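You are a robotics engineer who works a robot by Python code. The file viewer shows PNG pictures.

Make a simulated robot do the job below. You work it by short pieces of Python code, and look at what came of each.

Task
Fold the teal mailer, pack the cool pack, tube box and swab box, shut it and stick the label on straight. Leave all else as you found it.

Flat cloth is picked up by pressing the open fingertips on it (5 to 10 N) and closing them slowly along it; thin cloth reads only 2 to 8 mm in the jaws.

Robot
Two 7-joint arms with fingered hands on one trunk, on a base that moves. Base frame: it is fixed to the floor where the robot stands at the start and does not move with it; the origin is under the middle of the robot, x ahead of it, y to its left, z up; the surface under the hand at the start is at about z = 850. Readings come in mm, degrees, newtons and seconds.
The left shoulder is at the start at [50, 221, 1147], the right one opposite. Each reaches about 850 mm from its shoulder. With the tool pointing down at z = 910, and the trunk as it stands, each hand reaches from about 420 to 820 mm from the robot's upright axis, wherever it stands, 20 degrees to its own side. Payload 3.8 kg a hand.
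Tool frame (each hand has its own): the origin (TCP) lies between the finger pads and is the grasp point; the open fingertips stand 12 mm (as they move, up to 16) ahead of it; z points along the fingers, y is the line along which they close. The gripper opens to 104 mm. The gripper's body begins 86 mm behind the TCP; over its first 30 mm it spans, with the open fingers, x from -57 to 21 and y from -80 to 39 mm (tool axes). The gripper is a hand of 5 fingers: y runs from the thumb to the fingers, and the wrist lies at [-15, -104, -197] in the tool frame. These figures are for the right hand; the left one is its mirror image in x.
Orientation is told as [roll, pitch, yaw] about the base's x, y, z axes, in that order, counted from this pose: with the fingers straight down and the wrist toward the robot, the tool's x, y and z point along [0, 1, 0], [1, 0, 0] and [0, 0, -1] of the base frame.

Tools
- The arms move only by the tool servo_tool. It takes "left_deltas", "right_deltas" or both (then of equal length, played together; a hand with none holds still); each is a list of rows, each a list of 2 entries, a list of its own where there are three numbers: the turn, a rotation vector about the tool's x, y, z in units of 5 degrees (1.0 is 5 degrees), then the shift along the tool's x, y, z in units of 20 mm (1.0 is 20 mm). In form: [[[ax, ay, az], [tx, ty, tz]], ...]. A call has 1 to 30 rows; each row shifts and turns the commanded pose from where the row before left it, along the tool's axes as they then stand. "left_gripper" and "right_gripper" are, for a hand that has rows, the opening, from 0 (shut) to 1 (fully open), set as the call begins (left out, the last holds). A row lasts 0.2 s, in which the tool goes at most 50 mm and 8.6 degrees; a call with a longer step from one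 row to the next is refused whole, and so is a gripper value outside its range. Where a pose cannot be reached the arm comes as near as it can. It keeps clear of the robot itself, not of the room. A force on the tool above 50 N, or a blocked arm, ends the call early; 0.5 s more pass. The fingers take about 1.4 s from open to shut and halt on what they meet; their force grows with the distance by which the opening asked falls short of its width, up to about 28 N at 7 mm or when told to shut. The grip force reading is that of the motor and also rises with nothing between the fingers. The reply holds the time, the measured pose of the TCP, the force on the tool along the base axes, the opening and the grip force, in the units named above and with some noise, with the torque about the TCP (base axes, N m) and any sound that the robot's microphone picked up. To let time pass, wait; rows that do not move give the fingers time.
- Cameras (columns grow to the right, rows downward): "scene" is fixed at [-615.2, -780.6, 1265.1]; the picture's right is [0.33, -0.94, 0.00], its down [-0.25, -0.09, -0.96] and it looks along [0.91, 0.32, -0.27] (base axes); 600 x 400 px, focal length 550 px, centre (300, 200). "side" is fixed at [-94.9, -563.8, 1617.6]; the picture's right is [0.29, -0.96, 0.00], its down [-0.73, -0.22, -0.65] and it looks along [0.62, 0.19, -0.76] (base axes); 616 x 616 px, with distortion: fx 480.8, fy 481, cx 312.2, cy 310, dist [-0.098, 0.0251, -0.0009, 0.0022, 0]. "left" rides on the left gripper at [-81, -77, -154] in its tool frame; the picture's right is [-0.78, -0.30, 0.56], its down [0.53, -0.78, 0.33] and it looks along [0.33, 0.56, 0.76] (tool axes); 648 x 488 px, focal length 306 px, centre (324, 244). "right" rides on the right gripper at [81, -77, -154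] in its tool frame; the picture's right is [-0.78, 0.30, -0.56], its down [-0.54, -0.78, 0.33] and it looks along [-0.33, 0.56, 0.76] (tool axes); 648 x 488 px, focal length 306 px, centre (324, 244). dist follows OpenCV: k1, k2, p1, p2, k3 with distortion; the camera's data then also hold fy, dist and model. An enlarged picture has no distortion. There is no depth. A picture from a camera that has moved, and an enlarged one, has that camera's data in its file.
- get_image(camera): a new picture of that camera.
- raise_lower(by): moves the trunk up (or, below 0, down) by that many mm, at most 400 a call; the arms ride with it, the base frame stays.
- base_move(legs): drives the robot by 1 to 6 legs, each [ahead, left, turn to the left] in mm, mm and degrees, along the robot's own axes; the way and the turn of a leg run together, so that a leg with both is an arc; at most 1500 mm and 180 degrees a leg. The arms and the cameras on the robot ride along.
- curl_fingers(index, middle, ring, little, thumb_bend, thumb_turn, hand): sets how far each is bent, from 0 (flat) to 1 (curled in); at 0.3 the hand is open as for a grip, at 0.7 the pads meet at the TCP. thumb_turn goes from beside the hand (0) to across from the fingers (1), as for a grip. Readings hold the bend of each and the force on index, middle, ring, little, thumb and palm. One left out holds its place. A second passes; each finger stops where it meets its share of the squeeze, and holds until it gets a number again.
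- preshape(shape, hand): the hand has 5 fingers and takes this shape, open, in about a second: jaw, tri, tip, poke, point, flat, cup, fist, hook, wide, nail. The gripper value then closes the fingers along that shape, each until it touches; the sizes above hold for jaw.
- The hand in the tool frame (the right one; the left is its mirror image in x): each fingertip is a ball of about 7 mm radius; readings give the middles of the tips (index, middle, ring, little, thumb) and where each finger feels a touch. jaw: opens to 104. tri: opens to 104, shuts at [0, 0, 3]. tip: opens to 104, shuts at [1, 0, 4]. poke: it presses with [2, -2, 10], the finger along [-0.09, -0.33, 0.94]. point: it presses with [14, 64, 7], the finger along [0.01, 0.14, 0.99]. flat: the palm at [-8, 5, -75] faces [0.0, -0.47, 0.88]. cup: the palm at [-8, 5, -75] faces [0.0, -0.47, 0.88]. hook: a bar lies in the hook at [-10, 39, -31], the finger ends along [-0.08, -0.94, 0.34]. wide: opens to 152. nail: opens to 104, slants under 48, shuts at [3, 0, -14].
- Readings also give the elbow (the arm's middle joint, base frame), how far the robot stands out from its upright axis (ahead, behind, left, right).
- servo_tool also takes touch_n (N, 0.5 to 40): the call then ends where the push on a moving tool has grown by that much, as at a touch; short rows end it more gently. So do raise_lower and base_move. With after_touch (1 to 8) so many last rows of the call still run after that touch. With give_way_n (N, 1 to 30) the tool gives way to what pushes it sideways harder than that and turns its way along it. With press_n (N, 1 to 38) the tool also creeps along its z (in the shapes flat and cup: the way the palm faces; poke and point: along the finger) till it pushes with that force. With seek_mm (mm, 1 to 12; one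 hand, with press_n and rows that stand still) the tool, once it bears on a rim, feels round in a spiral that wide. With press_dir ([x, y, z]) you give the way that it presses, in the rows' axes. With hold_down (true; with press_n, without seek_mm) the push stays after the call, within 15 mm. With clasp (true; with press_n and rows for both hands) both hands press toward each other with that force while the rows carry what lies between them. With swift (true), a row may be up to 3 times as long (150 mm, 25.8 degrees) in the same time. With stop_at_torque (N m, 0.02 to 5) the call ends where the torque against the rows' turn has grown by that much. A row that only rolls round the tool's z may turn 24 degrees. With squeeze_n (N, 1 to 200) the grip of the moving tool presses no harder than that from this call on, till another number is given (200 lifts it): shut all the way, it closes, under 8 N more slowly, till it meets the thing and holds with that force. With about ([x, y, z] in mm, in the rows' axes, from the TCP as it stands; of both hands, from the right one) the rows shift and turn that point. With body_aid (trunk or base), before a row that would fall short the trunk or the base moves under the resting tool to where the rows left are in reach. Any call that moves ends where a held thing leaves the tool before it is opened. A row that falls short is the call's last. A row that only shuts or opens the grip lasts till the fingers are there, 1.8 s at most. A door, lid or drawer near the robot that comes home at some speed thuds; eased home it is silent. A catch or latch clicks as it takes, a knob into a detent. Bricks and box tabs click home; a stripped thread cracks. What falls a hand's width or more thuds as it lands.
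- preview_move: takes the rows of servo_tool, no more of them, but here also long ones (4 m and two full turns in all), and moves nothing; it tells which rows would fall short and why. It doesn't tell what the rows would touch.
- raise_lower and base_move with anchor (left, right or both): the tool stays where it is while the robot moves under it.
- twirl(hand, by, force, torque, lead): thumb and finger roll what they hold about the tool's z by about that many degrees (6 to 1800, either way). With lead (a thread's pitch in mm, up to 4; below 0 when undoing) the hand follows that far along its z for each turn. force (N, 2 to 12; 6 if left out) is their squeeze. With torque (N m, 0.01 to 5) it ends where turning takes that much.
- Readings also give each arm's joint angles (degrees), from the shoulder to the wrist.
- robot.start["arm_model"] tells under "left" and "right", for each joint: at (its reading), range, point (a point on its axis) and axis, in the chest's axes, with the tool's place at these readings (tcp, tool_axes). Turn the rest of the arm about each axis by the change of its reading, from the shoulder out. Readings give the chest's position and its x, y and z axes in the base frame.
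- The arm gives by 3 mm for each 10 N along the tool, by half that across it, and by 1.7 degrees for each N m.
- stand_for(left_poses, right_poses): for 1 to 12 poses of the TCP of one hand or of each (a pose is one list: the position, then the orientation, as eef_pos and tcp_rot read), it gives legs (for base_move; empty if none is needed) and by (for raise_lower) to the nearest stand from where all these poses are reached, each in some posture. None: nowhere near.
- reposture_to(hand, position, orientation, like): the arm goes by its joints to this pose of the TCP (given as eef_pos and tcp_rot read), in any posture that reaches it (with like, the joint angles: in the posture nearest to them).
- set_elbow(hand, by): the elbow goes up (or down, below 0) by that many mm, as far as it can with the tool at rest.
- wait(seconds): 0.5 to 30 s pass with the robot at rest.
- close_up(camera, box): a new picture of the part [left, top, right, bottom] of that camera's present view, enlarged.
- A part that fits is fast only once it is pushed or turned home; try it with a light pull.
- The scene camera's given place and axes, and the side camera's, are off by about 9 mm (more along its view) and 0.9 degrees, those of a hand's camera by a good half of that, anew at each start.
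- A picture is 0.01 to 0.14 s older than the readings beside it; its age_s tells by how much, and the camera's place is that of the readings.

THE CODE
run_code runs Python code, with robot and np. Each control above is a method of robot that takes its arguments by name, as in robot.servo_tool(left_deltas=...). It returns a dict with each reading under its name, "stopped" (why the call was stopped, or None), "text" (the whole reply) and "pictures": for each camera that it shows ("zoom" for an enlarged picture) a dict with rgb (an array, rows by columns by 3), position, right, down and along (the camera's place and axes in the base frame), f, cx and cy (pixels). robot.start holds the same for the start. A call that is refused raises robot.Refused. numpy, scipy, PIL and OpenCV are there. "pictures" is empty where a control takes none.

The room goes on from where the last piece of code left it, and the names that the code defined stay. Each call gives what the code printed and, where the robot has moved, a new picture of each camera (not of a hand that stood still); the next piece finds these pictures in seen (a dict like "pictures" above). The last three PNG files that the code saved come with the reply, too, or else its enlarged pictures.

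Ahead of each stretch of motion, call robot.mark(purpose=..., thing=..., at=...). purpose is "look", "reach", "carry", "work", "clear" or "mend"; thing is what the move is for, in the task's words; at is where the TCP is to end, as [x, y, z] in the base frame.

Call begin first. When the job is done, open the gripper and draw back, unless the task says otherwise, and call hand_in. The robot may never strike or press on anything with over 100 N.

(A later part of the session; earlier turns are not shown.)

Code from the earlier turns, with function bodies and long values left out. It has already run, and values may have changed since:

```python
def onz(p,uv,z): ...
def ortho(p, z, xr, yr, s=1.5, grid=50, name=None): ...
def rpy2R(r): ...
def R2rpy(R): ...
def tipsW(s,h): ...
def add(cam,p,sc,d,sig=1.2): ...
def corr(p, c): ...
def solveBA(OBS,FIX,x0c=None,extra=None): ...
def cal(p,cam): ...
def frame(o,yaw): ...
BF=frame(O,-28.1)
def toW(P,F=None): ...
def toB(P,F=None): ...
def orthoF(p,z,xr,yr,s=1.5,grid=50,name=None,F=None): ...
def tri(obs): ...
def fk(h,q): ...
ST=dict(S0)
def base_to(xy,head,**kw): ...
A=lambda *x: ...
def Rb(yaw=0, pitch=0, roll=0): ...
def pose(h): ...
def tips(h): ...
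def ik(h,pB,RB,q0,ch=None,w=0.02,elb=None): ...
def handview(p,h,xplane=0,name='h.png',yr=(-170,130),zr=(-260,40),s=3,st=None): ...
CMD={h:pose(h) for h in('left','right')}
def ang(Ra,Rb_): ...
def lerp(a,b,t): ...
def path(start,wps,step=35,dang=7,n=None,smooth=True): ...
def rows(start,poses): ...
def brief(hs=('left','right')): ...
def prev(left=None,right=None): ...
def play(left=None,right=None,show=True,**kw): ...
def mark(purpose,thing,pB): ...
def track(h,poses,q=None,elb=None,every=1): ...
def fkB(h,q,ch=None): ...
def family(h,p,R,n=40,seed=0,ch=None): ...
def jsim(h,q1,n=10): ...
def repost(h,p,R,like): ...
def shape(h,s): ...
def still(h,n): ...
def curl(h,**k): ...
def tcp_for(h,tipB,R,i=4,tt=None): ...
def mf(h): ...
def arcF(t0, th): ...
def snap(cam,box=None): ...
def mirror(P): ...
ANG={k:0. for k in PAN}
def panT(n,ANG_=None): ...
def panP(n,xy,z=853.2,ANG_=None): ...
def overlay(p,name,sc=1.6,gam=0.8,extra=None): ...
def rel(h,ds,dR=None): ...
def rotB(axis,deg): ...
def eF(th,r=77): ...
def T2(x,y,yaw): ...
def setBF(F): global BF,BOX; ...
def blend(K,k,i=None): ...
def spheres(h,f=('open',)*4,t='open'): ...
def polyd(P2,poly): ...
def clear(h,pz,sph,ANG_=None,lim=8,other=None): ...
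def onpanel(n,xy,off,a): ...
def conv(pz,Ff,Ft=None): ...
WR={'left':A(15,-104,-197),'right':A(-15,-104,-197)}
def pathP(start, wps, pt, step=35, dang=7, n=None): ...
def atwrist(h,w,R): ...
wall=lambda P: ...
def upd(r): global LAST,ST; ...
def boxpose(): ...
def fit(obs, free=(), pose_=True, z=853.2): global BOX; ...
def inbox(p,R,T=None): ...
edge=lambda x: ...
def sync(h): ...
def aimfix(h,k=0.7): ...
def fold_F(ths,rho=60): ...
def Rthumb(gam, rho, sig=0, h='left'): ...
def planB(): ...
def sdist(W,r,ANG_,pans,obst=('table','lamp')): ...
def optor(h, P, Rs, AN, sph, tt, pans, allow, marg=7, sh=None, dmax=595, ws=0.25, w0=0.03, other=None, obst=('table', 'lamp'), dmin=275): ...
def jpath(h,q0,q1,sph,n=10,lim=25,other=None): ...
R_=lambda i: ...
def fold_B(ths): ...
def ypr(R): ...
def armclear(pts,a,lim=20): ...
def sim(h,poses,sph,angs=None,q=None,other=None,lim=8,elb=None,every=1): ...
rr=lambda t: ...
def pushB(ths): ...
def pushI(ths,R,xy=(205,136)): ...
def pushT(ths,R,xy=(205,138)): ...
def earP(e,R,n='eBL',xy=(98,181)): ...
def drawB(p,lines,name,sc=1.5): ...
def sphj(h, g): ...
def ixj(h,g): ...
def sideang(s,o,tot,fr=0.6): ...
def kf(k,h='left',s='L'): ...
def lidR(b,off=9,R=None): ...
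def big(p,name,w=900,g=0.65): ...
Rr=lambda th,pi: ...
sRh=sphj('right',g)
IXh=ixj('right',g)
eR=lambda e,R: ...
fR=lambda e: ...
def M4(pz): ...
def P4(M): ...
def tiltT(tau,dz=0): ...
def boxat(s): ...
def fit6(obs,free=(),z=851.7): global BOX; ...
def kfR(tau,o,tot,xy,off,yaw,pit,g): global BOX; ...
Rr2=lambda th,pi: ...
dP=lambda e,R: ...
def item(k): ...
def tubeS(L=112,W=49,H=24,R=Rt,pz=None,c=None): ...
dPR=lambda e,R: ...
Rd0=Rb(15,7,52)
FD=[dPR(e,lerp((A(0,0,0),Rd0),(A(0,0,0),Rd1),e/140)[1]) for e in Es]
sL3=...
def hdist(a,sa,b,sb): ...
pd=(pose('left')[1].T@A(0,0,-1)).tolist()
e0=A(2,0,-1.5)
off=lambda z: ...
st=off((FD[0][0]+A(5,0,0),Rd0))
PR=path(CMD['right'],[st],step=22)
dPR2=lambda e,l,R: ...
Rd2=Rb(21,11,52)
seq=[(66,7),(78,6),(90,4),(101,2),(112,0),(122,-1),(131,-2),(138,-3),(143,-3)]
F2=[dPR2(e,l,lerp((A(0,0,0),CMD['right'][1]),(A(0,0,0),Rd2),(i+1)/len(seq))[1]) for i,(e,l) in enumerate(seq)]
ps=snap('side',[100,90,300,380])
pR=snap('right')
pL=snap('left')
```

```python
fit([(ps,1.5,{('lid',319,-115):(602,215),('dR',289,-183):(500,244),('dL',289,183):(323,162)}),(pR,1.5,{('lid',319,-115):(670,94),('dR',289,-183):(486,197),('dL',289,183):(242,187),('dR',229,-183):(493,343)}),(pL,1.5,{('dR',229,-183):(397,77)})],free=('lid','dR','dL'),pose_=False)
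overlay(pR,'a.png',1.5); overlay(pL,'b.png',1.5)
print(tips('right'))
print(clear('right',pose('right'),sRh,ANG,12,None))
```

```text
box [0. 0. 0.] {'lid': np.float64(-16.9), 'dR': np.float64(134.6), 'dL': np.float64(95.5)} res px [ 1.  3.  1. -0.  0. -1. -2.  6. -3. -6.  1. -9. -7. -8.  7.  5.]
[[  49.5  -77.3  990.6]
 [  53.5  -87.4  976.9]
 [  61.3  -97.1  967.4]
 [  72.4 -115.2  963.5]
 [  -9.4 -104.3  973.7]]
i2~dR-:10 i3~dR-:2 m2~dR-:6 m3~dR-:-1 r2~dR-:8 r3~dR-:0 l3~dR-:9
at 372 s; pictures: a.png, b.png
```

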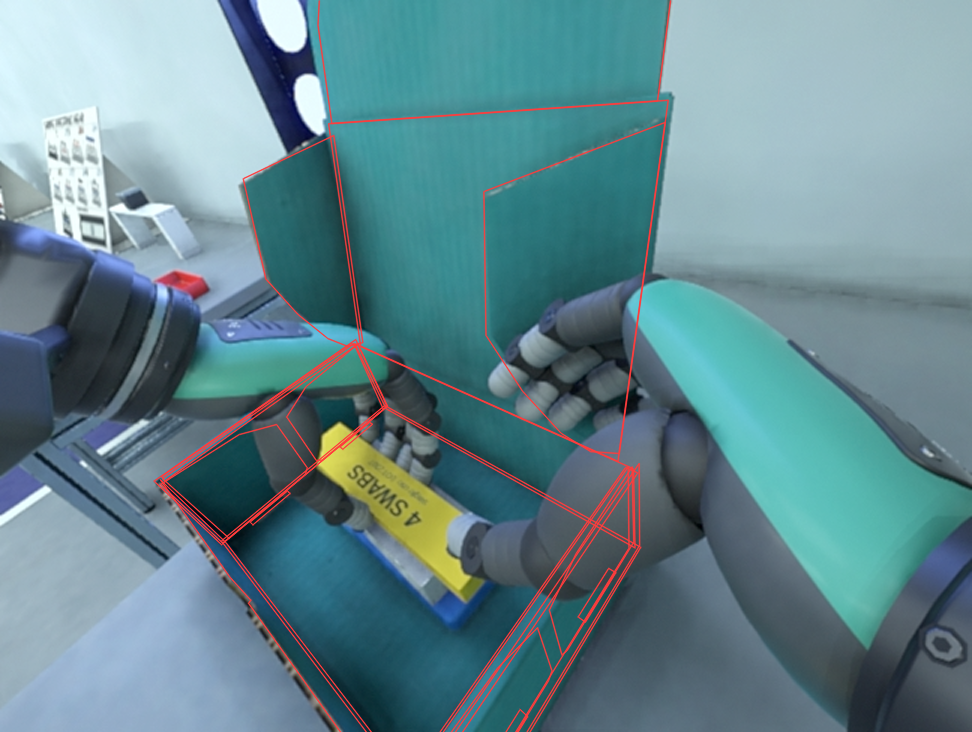

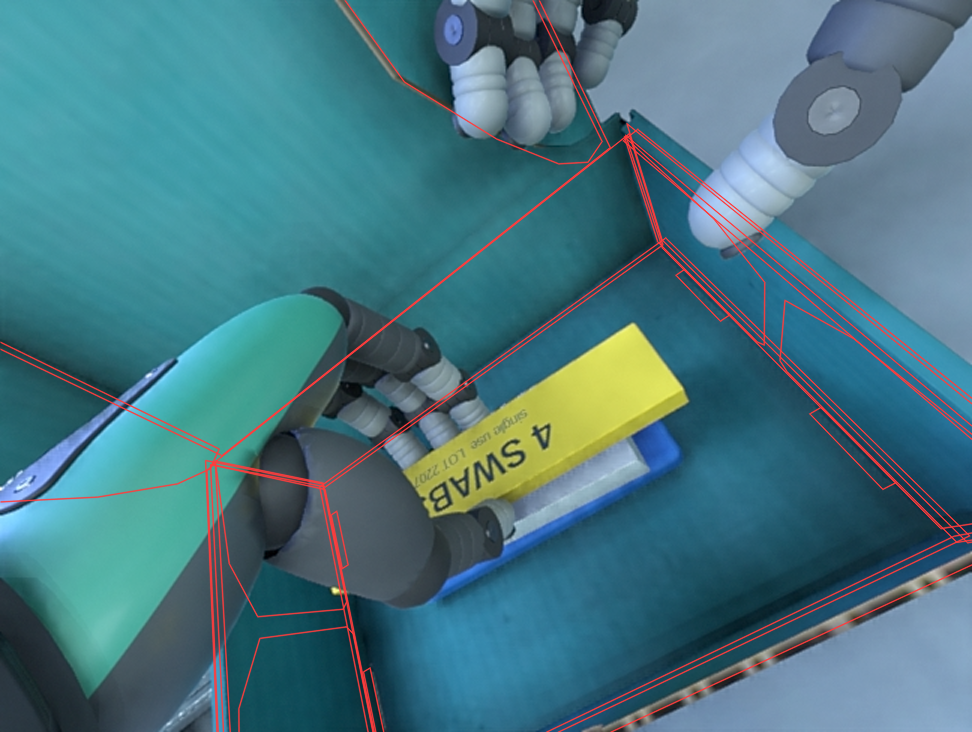

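```python
r=play(right=rel('right',[(0.5,4,2),(1,9,4)])+rel('right',[(1,9,4)])*2)
ps=snap('side',[100,90,300,380]); overlay(ps,'b.png',1.5)
pR=snap('right'); overlay(pR,'a.png',1.5)
```

```text
right p [ 23.2 -85.8 985.2] ypr [20.3 11.1 51.7] err [ 0.9 -0.4 -0.6] 0.8 F [-3.1 -4.6 -0.4] w 52.4 ff [0.1, 5.2, 0.1, 0.0, 0.0, 0.0]
   q [112.7, 46.9, -83.9, 99.0, 118.2, -33.1, 30.4] elbow [-270.  -508.4 1023.7]
  > left_mean force: [3.28, 1.79, 12.68]
  > left_touch: [[-6.0, 14.6, 4.8], [11.0, 15.0, 4.5], [27.3, 12.2, 0.1], -, [0.0, -17.0, 2.7]]
  > right_mean force: [-5.21, -3.44, -0.37]
  > right_touch: [-, [-10.9, 52.8, -3.4], -, -, -]
  > right joints allow a turn about the tool's z of: [140.0, -110.0]
at 373 s; pictures: scene, right, side, b.png, a.png
```

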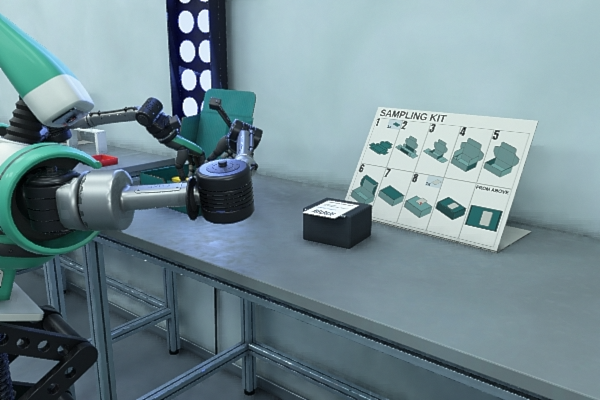

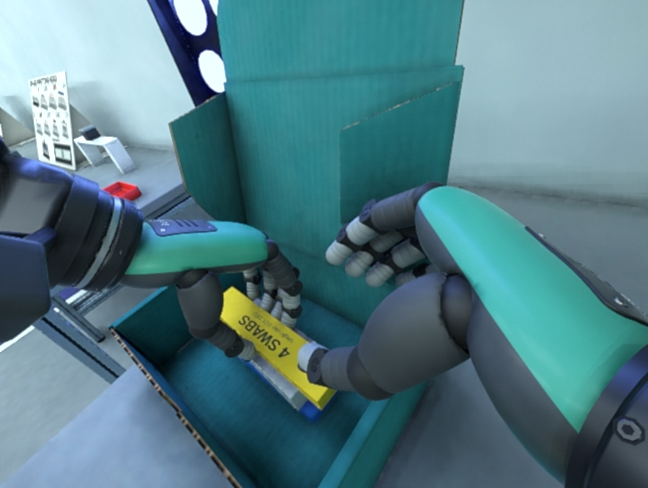

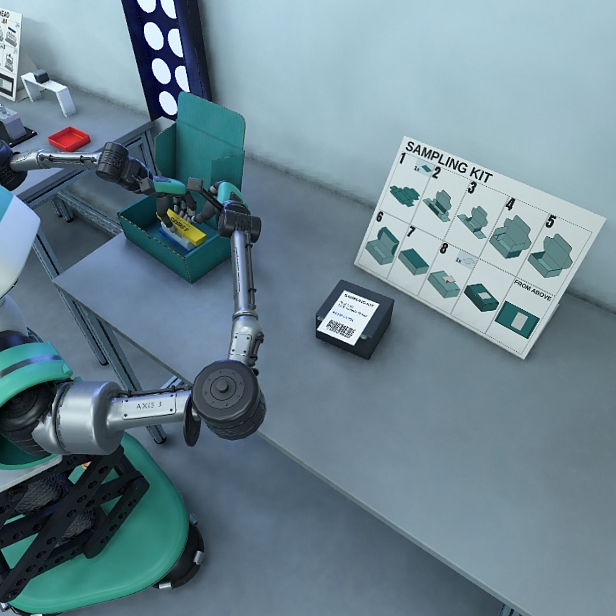

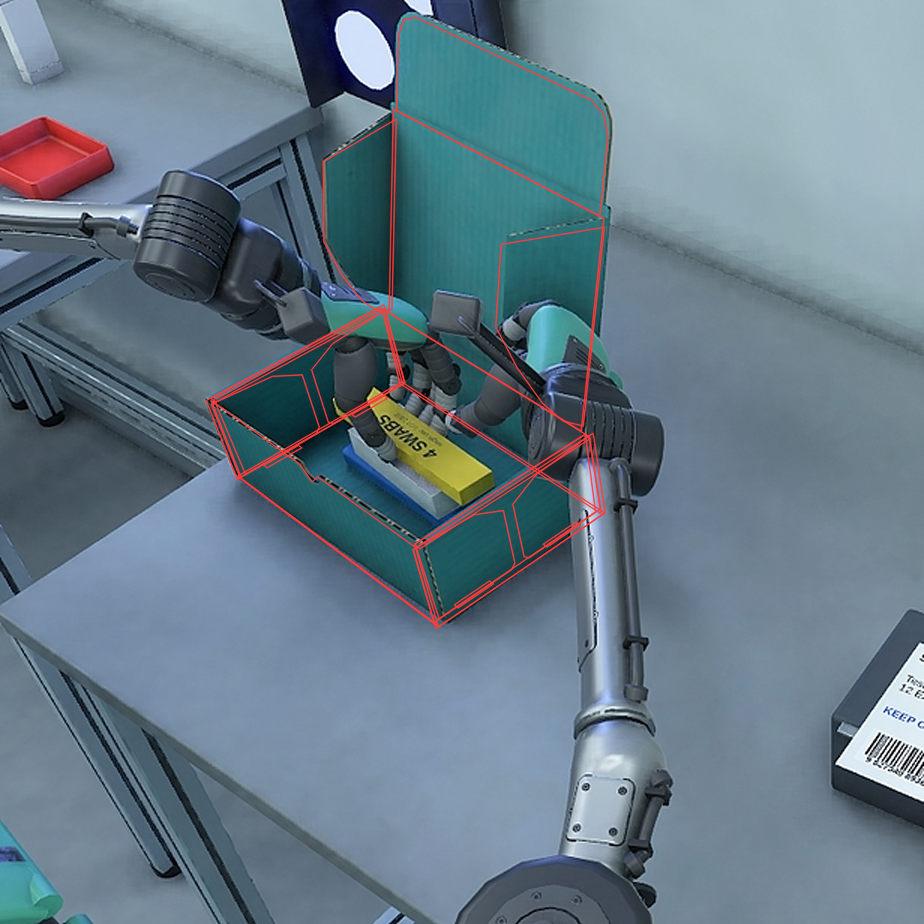

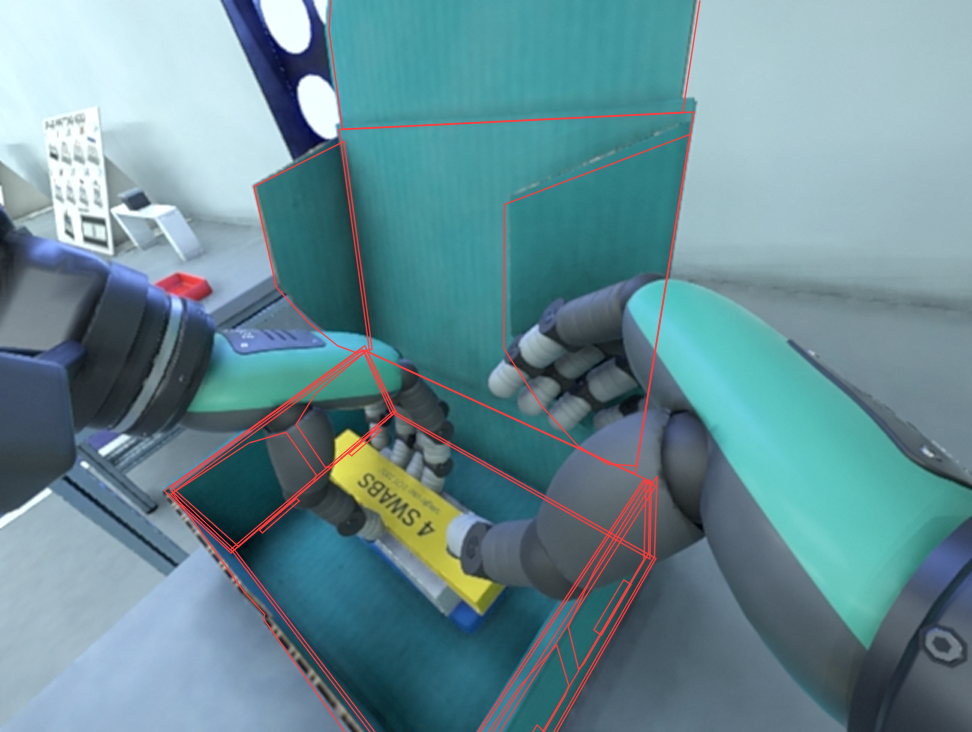

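```python
mark('clear','right dust flap',CMD['right'][0]+A(-6,-66,0))
p0,R0_=CMD['right']
PR=still('right',2)+path(CMD['right'],[(p0+A(-8,-16,-2),R0_),(p0+A(-12,-38,-3),R0_),(p0+A(-6,-66,-3),R0_)],step=16)
r=play(right=PR)
ANG.update(dR=95,lid=-4)
ps=snap('side',[100,90,300,380]); overlay(ps,'b.png',1.5)
pR=snap('right'); overlay(pR,'a.png',1.5)
pL=snap('left'); overlay(pL,'c.png',1.5)
```

```text
right p [  15.9 -149.8  982.4] ypr [20.8 11.1 51.9] err [-0.4  1.5 -0.4] 0.3 F [ 0.4  0.5 -0.6] w 52.1 ff [0.0, 0.0, 0.0, 0.0, 0.0, 0.0]
   q [109.5, 55.7, -79.8, 100.3, 126.0, -38.6, 20.1] elbow [-300.9 -536.4 1010.8]
  > left_touch: [[-5.9, 15.2, 3.7], [11.6, 15.2, 5.7], [26.4, 13.0, -0.5], -, [0.3, -17.1, 2.0]]
  > right joints allow a turn about the tool's z of: [150.0, -110.0]
at 375 s; pictures: scene, right, side, b.png, a.png, c.png
```

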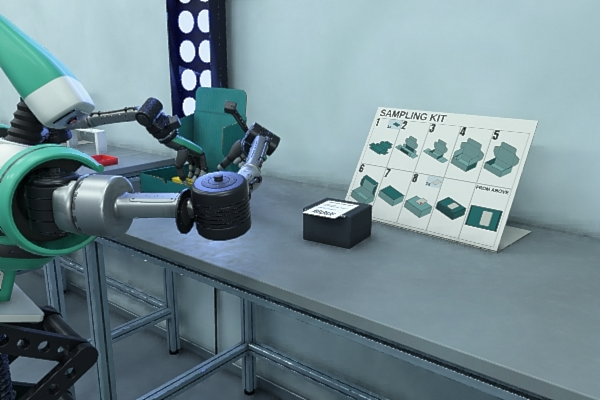

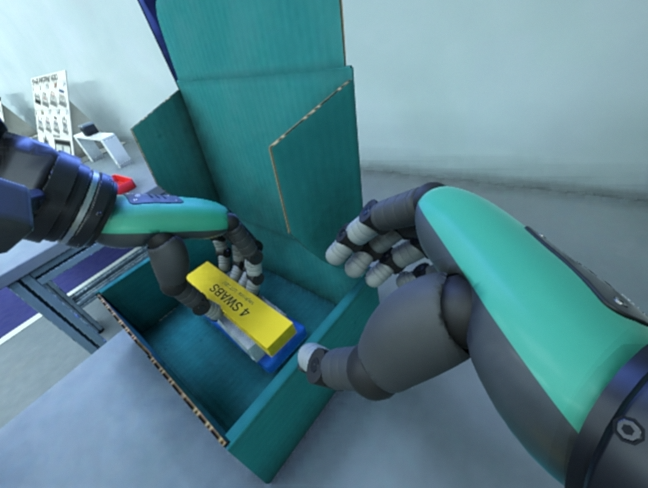

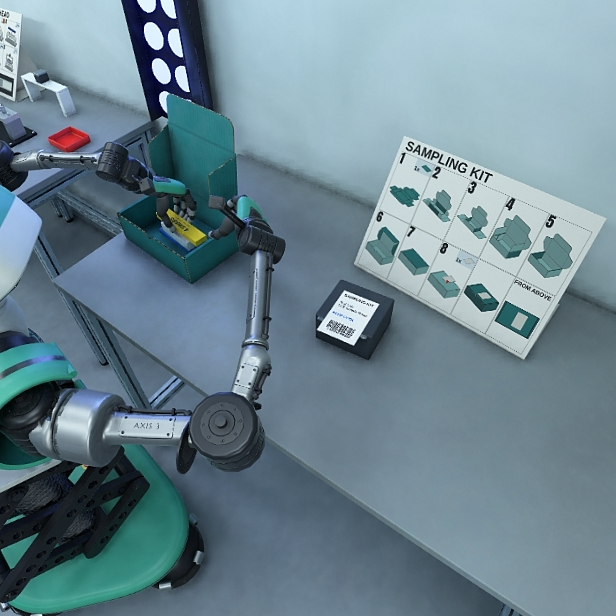

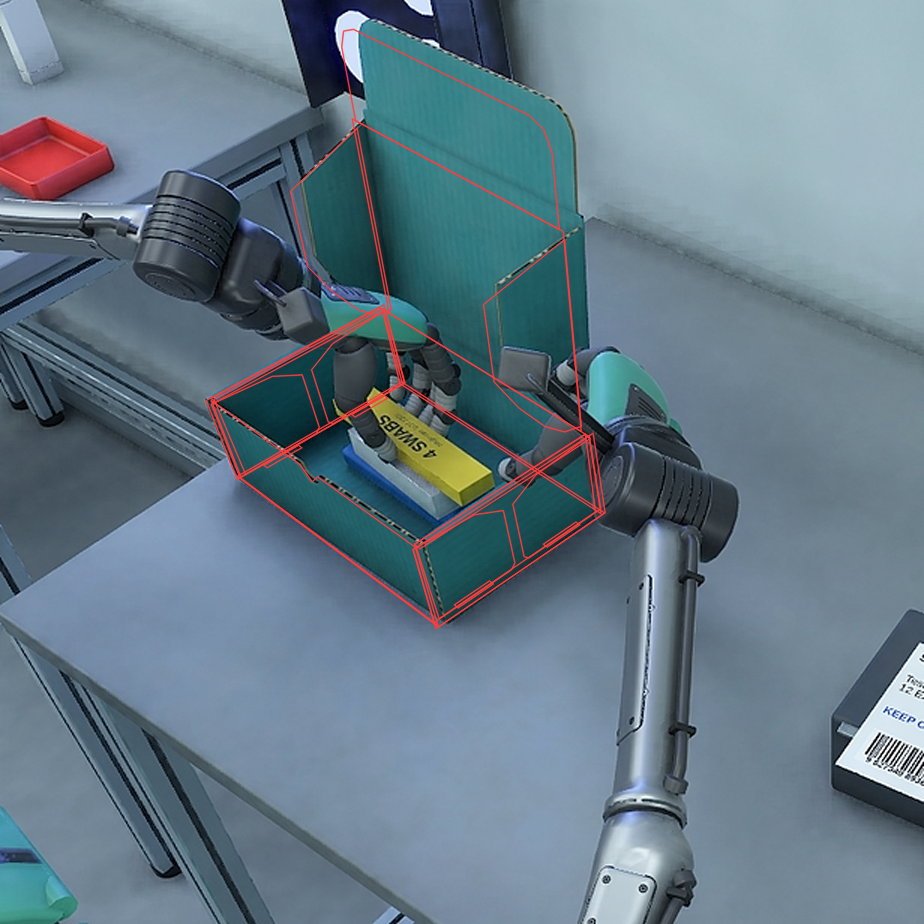

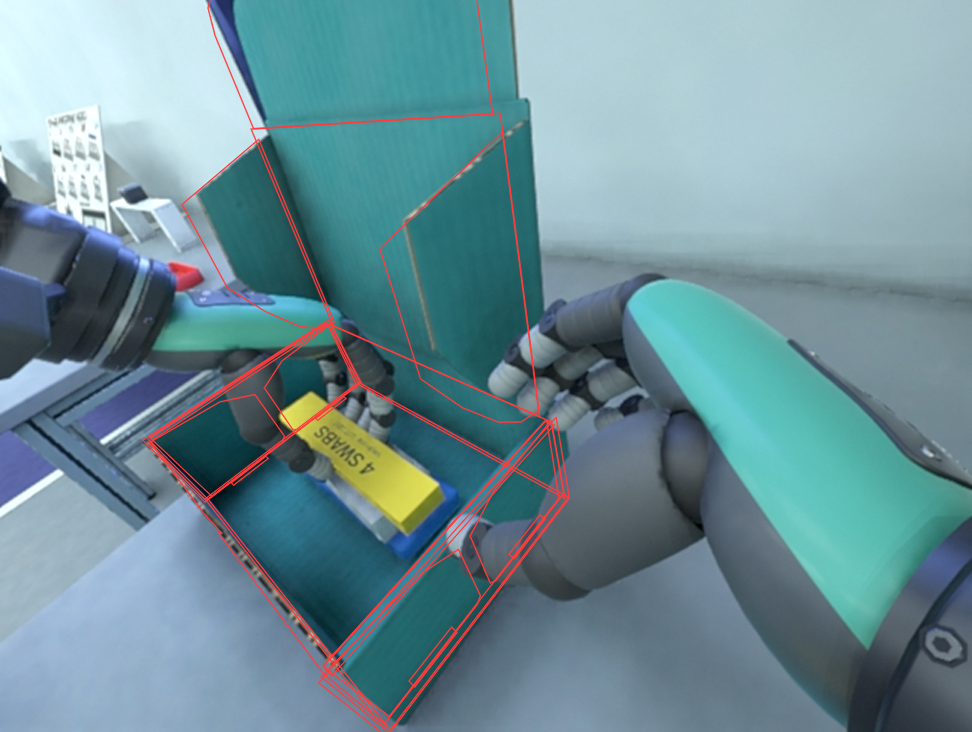

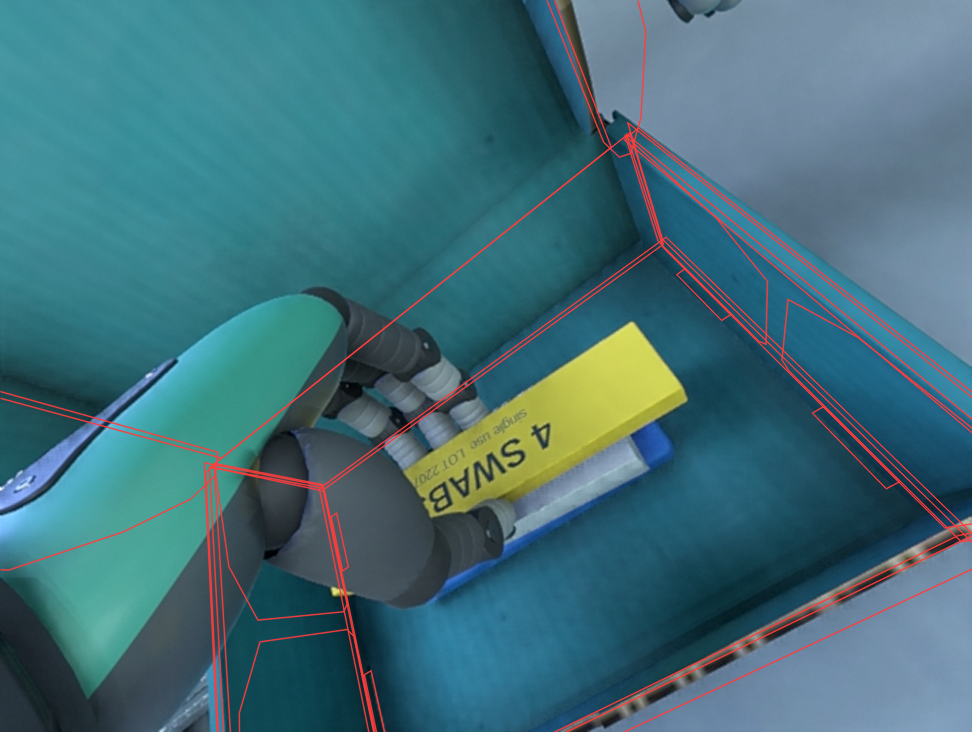

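```python
z1=snap('side',[110,185,260,295]); big(z1,'a.png',1200,0.7)
z2=snap('side',[135,90,255,210]); big(z2,'b.png',1000,0.7)
big(pR,'c.png',1296,0.7)
print(z1['rgb'].shape,z2['rgb'].shape)
```

```text
(616, 616, 3) (616, 616, 3)
at 375 s; pictures: a.png, b.png, c.png
```

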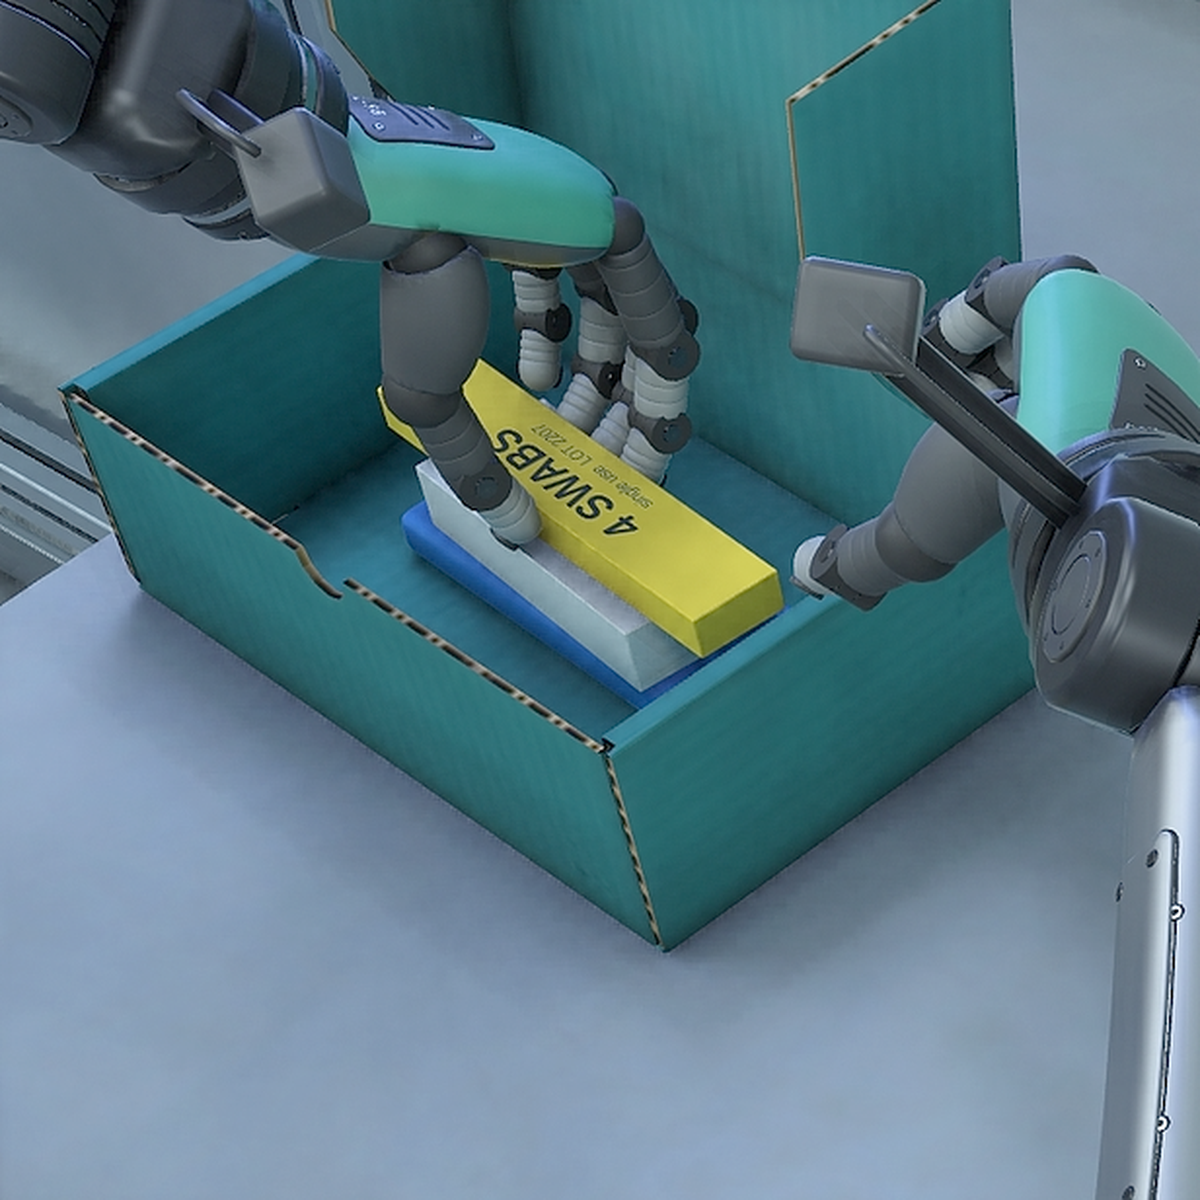

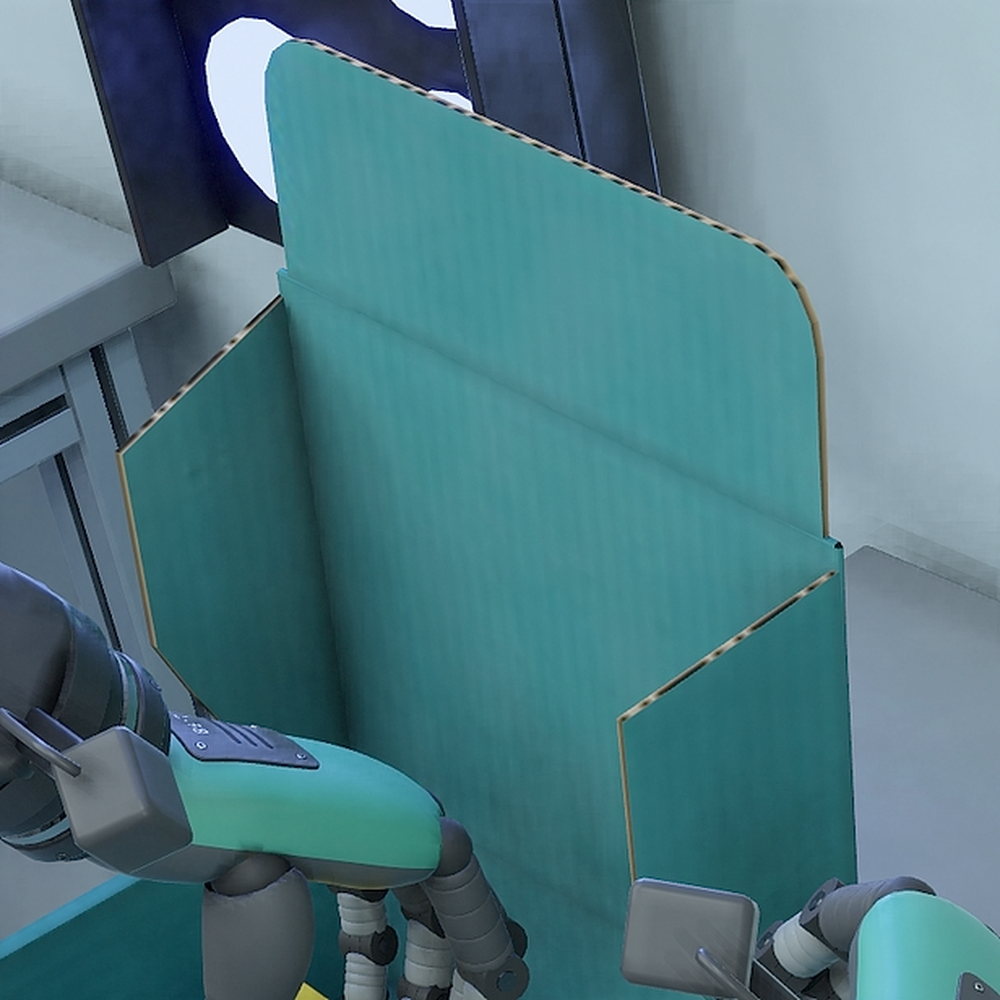

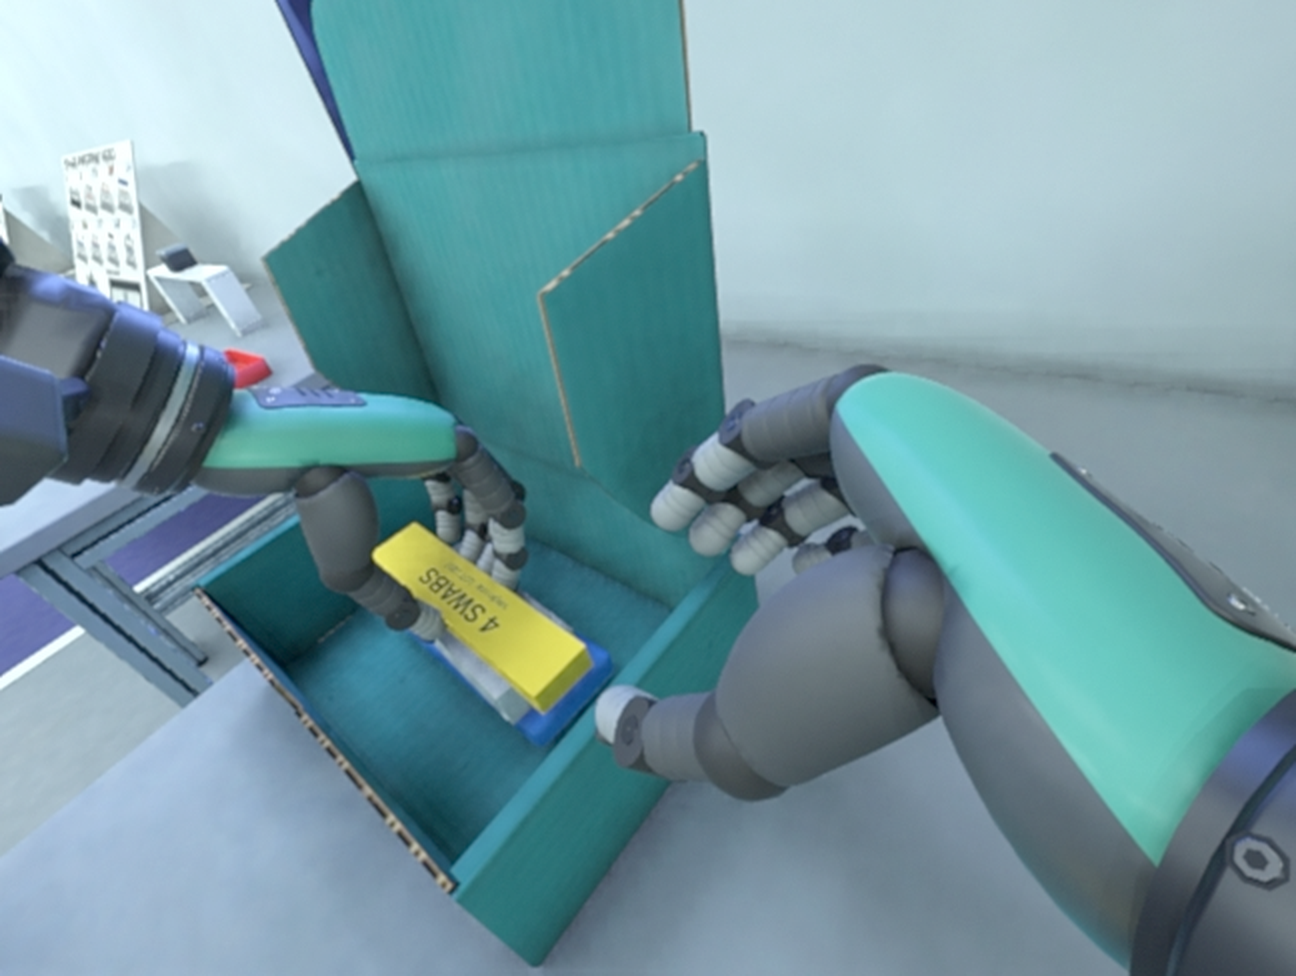

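```python
BOX=T2(3,0.5,1.5)
obs=[(z1,1200/616,{('F',-159,123.5):(70,393),('F',-159,-123.5):(603,750),('oR',-83.5,-126.5):(662,946),('oL',-83.5,126.5):(138,583),('dR',289,-183):(790,102),('dL',229,183):(331,30)}),
(z2,1000/616,{('lid',319,115):(280,272),('lid',319,-115):(838,546),('dL',289,183):(121,453),('dL',229,183):(153,646),('dR',289,-183):(620,721),('dR',312,-115):(836,572),('dL',312,115):(282,297)}),
(pR,2.0,{('F',-159,123.5):(200,591),('F',-159,-123.5):(452,889),('lid',319,-115):(701,133),('dR',289,-183):(540,293),('dR',229,-183):(577,465),('dL',289,183):(265,259)})]
fit(obs[:2],free=('lid','dR','dL'),z=851.7)
fit(obs[2:],free=('lid','dR','dL'),z=851.7)
fit(obs,free=('lid','dR','dL'),z=851.7)
for k,a,b,sa in[('dR tip',(620,721),(540,293),0),('lid R',(838,546),(701,133),0),('dL tip',(121,453),(265,259),0),('dR root',(836,572),(699,161),0),('dL root',(282,297),(357,182),0)]:
    P,e=tri([(z2,np.array(a)*616/1000),(pR,np.array(b)/2)]); print(k,(toB(P)-BOX[:3,3])@BOX[:3,:3],np.round(e,1))
overlay(ps,'b.png',1.5); overlay(pR,'a.png',1.5); overlay(pL,'c.png',1.5)
```

```text
box [4.9 2.3 1.6] {'lid': np.float64(-8.0), 'dR': np.float64(98.1), 'dL': np.float64(99.1)} res px [ 1. -3.  1. -4. -1.  4. -0.  2.  0. -1.  0.  1. -1.  1. -3.  1.  0. -3. -1.  2.  1. -2. -0.  0.  0.  1.]
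box [ 4.1 -1.2  1.7] {'lid': np.float64(-7.9), 'dR': np.float64(99.9), 'dL': np.float64(101.8)} res px [-3. -2.  2. -1.  1.  3. -2. -3. -0.  5. -0. -3.]
box [4.5 1.5 1.6] {'lid': np.float64(-8.1), 'dR': np.float64(98.3), 'dL': np.float64(98.9)} res px [ 2. -1.  2. -2.  0.  6.  0.  4.  2. -0.  0.  2.  1.  3. -1.  2.  1. -3. -0.  3.  2. -1.  2.  2.  1.  2. -3. -5. -2. -8. -4.  3. -3. -4. -2.  3. -4.
 -4.]
dR tip [  35.9 -102.  1064.3] [1.2 0.9]
lid R [ 104.5 -116.3 1088.1] [1.  0.7]
dL tip [  35.6  108.3 1063.9] [0.1 0. ]
dR root [ 103.8 -114.6 1080.3] [0.7 0.4]
dL root [ 103.   116.3 1080. ] [2.1 0.9]
at 375 s; pictures: b.png, a.png, c.png
```

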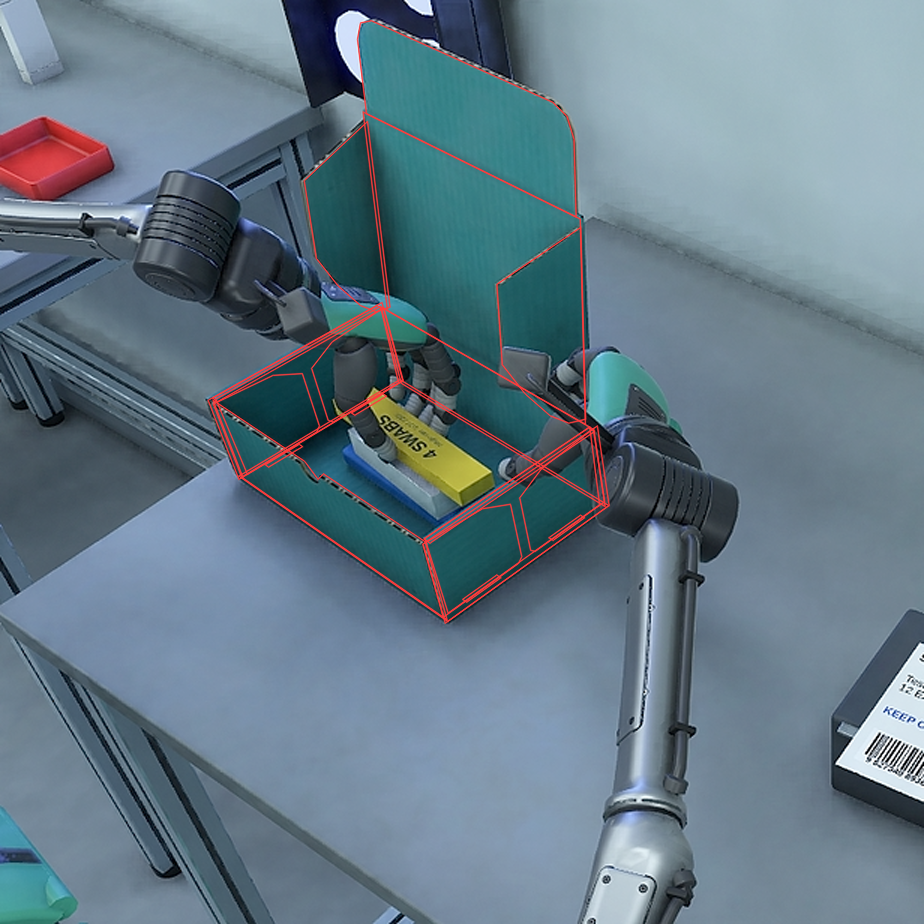

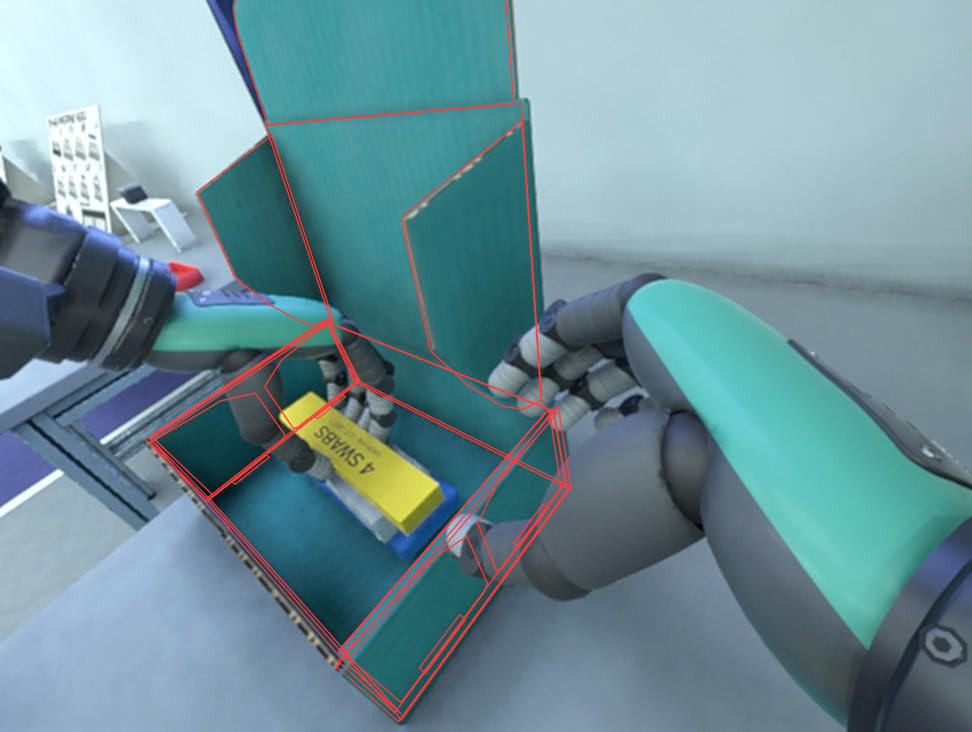

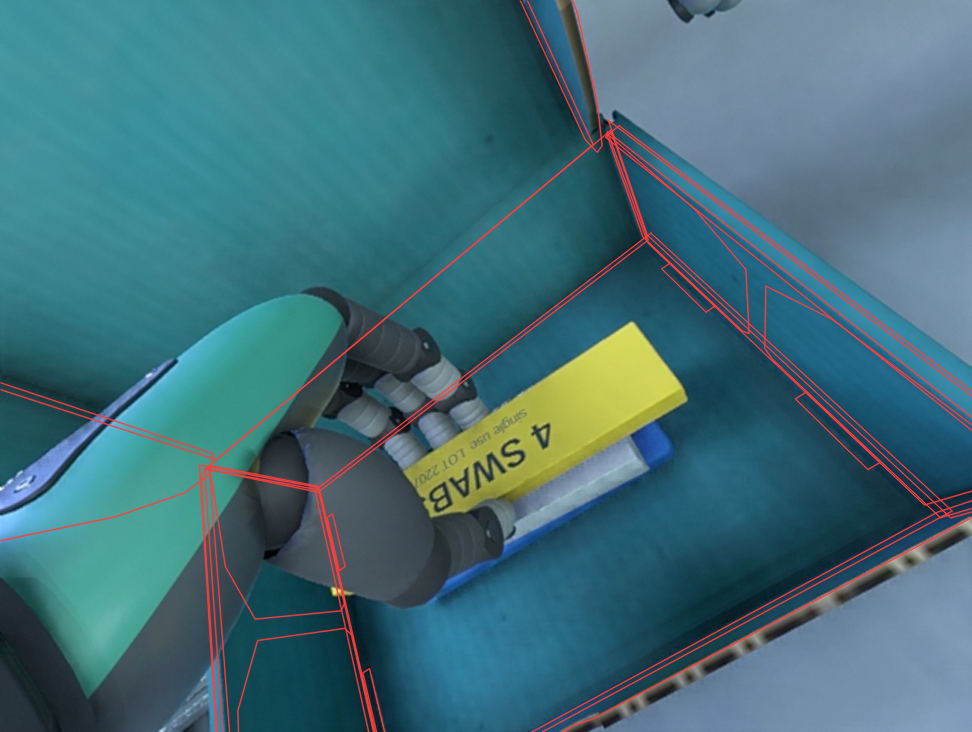

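```python
BOX=T2(4.2,0,1.6); setBF(BF@BOX); print(BOX.round(3)); ANG.update(lid=-8,dR=99,dL=99,tuck=0)
qL0=np.array(ST['left_joint angles']); qR0=np.array(ST['right_joint angles'])
def tuckP(l,t,r,y,off=0): return onpanel('tuck',(319+r,y),off,{'lid':l,'tuck':t})
sPin=sphj('left',0.04)
for y in(-60,-20):
  print('--- y',y)
  seq=[(-8,0,18),(-8,15,28),(-6,35,42),(-3,55,55),(0,75,66),(3,95,76)]
  P=[(tuckP(l,t,58,y)-Rb(0,p,0)@A(0,0,3),Rb(0,p,0)) for l,t,p in seq]
  up=path(pose('left'),[(A(0,-5,1000),Rb(0,5,0)),(A(50,y,1190),Rb(0,15,0)),P[0]],step=60,dang=15)
  q=qL0
  for z in up: q,e,pts=ik('left',z[0],z[1],q)
  q=sim('left',P,sPin,angs=[{'lid':l,'tuck':t} for l,t,p in seq],q=q,lim=6)
  seq2=[(0,55,50,25),(15,61,48,25),(30,72,46,25),(40,85,44,25),(50,98,42,25),(60,107,41,26),(66,107,38,26)]
  g=0.48; th=A(0,-8-52*g,3-g)
  P2=[tcp_for('left',tuckP(l,t,r,y,8),Rb(0,p,0),tt=th) for l,t,r,p in seq2]
  for z in path(P[-1],[P2[0]],step=60,dang=15): q,e,pts=ik('left',z[0],z[1],q)
  q=sim('left',P2,sphj('left',g),angs=[{'lid':l,'tuck':t} for l,t,r,p in seq2],q=q,lim=10)
```

```text
[[ 1.  0.  0. -0.]
 [ 0.  1.  0.  0.]
 [ 0.  0.  1.  0.]
 [ 0.  0.  0.  1.]]
--- y -60
0 [ 112.  -60. 1147.] q [140  20 -83  71  67 -85  54] e0 el [-204  203 1152] i2~tuck-:4 i3~tuck-:-1 m2~tuck-:5 m3~tuck-:-0 r3~tuck-:-1 l3~tuck-:-1 t2~tuck+:0 
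1 [  96.  -60. 1147.] q [140  26 -84  86  58 -83  64] e0 el [-209  234 1146] i2~tuck-:5 i3~tuck-:-0 m2~tuck-:5 m3~tuck-:0 r3~tuck-:-0 l3~tuck-:-0 t2~tuck+:0 
2 [  69.  -60. 1141.] q [139  33 -87 105  43 -84  77] e0 el [-215  265 1136] i2~tuck-:6 i3~tuck-:1 m3~tuck-:1 r3~tuck-:1 l3~tuck-:1 t2~tuck+:1 
3 [  42.  -60. 1126.] q [138  36 -91 119  26 -88  87] e0 el [-217  281 1123] i3~tuck-:1 m3~tuck-:1 r3~tuck-:1 l3~tuck-:3 t2~tuck+:1 
4 [  23.  -60. 1105.] q [136  37 -98 127  10 -94  95] e0 el [-212  283 1111] i3~tuck-:0 m3~tuck-:0 r3~tuck-:2 l3~tuck-:6 t2~tuck+:1 
5 [  13.  -60. 1081.] q [ 133   35 -106  130   -7 -100  101] e0 el [-203  277 1097] i3~tuck-:-0 m3~tuck-:-0 r3~tuck-:2 t2~tuck+:-1 
0 [  74.  -60. 1140.] q [138  27 -80  89  59 -88  64] e0 el [-206  237 1139] t1~tuck-:8 t2~tuck-:-0 
1 [  24.  -60. 1119.] q [138  31 -79 102  60 -93  71] e0 el [-212  257 1136] t2~tuck-:-1 
2 [ -16.  -60. 1082.] q [137  34 -80 114  60 -97  79] e0 el [-214  272 1127] t2~tuck-:-1 
3 [ -33.  -60. 1049.] q [135  36 -81 121  58 -98  84] e0 el [-212  278 1118] t2~tuck-:-1 
4 [ -42.  -60. 1016.] q [133  37 -83 125  55 -98  88] e0 el [-209  281 1107] i3~lid-:7 m3~lid-:7 r3~lid-:10 t2~tuck-:-1 
5 [-46. -60. 987.] q [131  37 -86 129  51 -98  92] e0 el [-206  283 1096] i3~lid-:3 m3~lid-:3 r3~lid-:6 t2~tuck-:-1 
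6 [-49. -60. 973.] q [130  37 -88 131  49 -98  94] e0 el [-204  283 1091] i3~lid-:2 m3~lid-:2 r3~lid-:5 t2~tuck-:-1 
--- y -20
0 [ 112.  -20. 1147.] q [140  27 -82  76  67 -85  52] e0 el [-209  236 1145] i2~tuck-:4 i3~tuck-:-1 m2~tuck-:5 m3~tuck-:-0 r3~tuck-:-1 l3~tuck-:-1 t2~tuck+:0 
1 [  96.  -20. 1147.] q [139  33 -83  91  58 -82  61] e0 el [-217  266 1137] i2~tuck-:5 i3~tuck-:-0 m2~tuck-:5 m3~tuck-:0 r3~tuck-:-0 l3~tuck-:-0 t2~tuck+:0 
2 [  69.  -20. 1141.] q [138  40 -85 109  43 -82  74] e0 el [-226  298 1122] i2~tuck-:6 i3~tuck-:1 m3~tuck-:1 r3~tuck-:1 l3~tuck-:1 t2~tuck+:1 
3 [  42.  -20. 1126.] q [136  44 -89 123  26 -85  84] e0 el [-231  317 1105] i3~tuck-:1 m3~tuck-:1 r3~tuck-:1 l3~tuck-:3 t2~tuck+:1 
4 [  23.  -20. 1105.] q [132  46 -95 132   7 -90  92] e0 el [-228  323 1088] i3~tuck-:0 m3~tuck-:0 r3~tuck-:2 l3~tuck-:6 t2~tuck+:1 
5 [  13.  -20. 1081.] q [ 129   46 -103  135  -12  -95   97] e0 el [-221  321 1071] i3~tuck-:-0 m3~tuck-:-0 r3~tuck-:2 t2~tuck+:-1 
0 [  74.  -20. 1140.] q [137  34 -79  93  60 -87  61] e0 el [-214  269 1130] t1~tuck-:8 t2~tuck-:-0 
1 [  24.  -20. 1119.] q [137  38 -78 106  61 -92  68] e0 el [-223  290 1125] t2~tuck-:-1 
2 [ -16.  -20. 1082.] q [136  42 -78 118  61 -96  76] e0 el [-229  307 1115] t2~tuck-:-1 
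3 [ -33.  -20. 1049.] q [134  44 -80 125  59 -96  81] e0 el [-229  314 1105] t2~tuck-:-1 
4 [ -42.  -20. 1016.] q [132  45 -82 130  56 -96  85] e0 el [-228  319 1094] i3~lid-:7 m3~lid-:7 r3~lid-:10 t2~tuck-:-1 
5 [-46. -20. 987.] q [129  46 -85 134  51 -96  88] e0 el [-226  322 1083] i3~lid-:3 m3~lid-:3 r3~lid-:6 t2~tuck-:-1 
6 [-49. -20. 973.] q [128  46 -86 136  49 -96  90] e0 el [-225  323 1078] i3~lid-:2 m3~lid-:2 r3~lid-:5 t2~tuck-:-1
at 375 s; pictures: none, as the robot has not moved
```

```python
shR=fkB('right',qR0)[2][1]; print(shR)
res=[]
pans=['B','oR','bR','lid','dR','tuck']
for g in(0.7,0.9):
  S=sphj('right',g); ix=ixj('right',g); names=S[0]
  for yb in(-98,-88):
   for yaw in(10,20,30,40):
    for pit in(-10,0,10,20):
     for roll in(45,55,65,75):
        R=Rb(yaw,pit,roll); p=A(91,yb,912)-R@ix; W=p+S[1]@R.T
        d=np.linalg.norm(p+R@WR['right']-shR)
        if d>585: continue
        m=1e9; who=''
        for l in(-12,30):
            D=sdist(W,S[2],{**ANG,'lid':l},pans,('table','disp'))
            for k,v in D.items():
                v=v.copy()
                if k=='B': v[np.isin(names,['i3','m3','r3'])]+=20; v[np.isin(names,['i2','m2'])]+=8
                if k=='table': v-=5
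                if v.min()<m: m=v.min(); who=names[v.argmin()]+'~'+k
        Bm=sdist(W,S[2],ANG,['B'],())['B'].min()
        if Bm>-1.5: res.append((round(m,1),g,yb,yaw,pit,roll,round(d),str(who),round(float((p+R@WR['right'])[2]))))
res.sort(reverse=True)
for r_ in res[:20]: print(r_)
```

```text
[-490.7 -288.  1001.2]
(np.float64(8.2), 0.7, -98, 30, 0, 75, 559, 'l3~table', 944)
(np.float64(8.2), 0.7, -98, 30, -10, 75, 564, 't2~oR', 969)
(np.float64(7.8), 0.7, -98, 30, -10, 65, 563, 'i3~lid', 1002)
(np.float64(7.3), 0.9, -98, 30, -10, 75, 555, 'i2~lid', 970)
(np.float64(7.2), 0.9, -88, 30, -10, 75, 554, 'i2~lid', 970)
(np.float64(7.2), 0.7, -98, 30, 10, 75, 560, 't2~oR', 917)
(np.float64(7.0), 0.7, -88, 40, 0, 55, 583, 'i3~lid', 1010)
(np.float64(7.0), 0.7, -98, 40, 0, 55, 583, 'i3~lid', 1010)
(np.float64(6.9), 0.7, -98, 30, 0, 65, 552, 'i2~lid', 978)
(np.float64(6.7), 0.9, -88, 30, 0, 75, 550, 'i2~lid', 944)
(np.float64(6.7), 0.7, -98, 30, -10, 55, 560, 'i3~lid', 1034)
(np.float64(6.6), 0.9, -98, 40, 10, 65, 582, 'i2~lid', 949)
(np.float64(6.5), 0.9, -88, 40, 10, 65, 581, 'i2~lid', 949)
(np.float64(6.5), 0.9, -88, 30, 10, 75, 551, 'i2~lid', 916)
(np.float64(6.2), 0.9, -88, 40, 20, 65, 582, 'i2~lid', 920)
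(np.float64(6.0), 0.7, -88, 40, 10, 55, 572, 'i2~lid', 983)
(np.float64(6.0), 0.7, -98, 40, 10, 55, 573, 'i2~lid', 983)
(np.float64(5.8), 0.9, -98, 30, 0, 75, 551, 'i2~oR', 944)
(np.float64(5.7), 0.9, -88, 30, -10, 65, 553, 'i2~lid', 1004)
(np.float64(5.7), 0.9, -98, 30, -10, 65, 554, 'i2~lid', 1004)
at 375 s; pictures: none, as the robot has not moved
```

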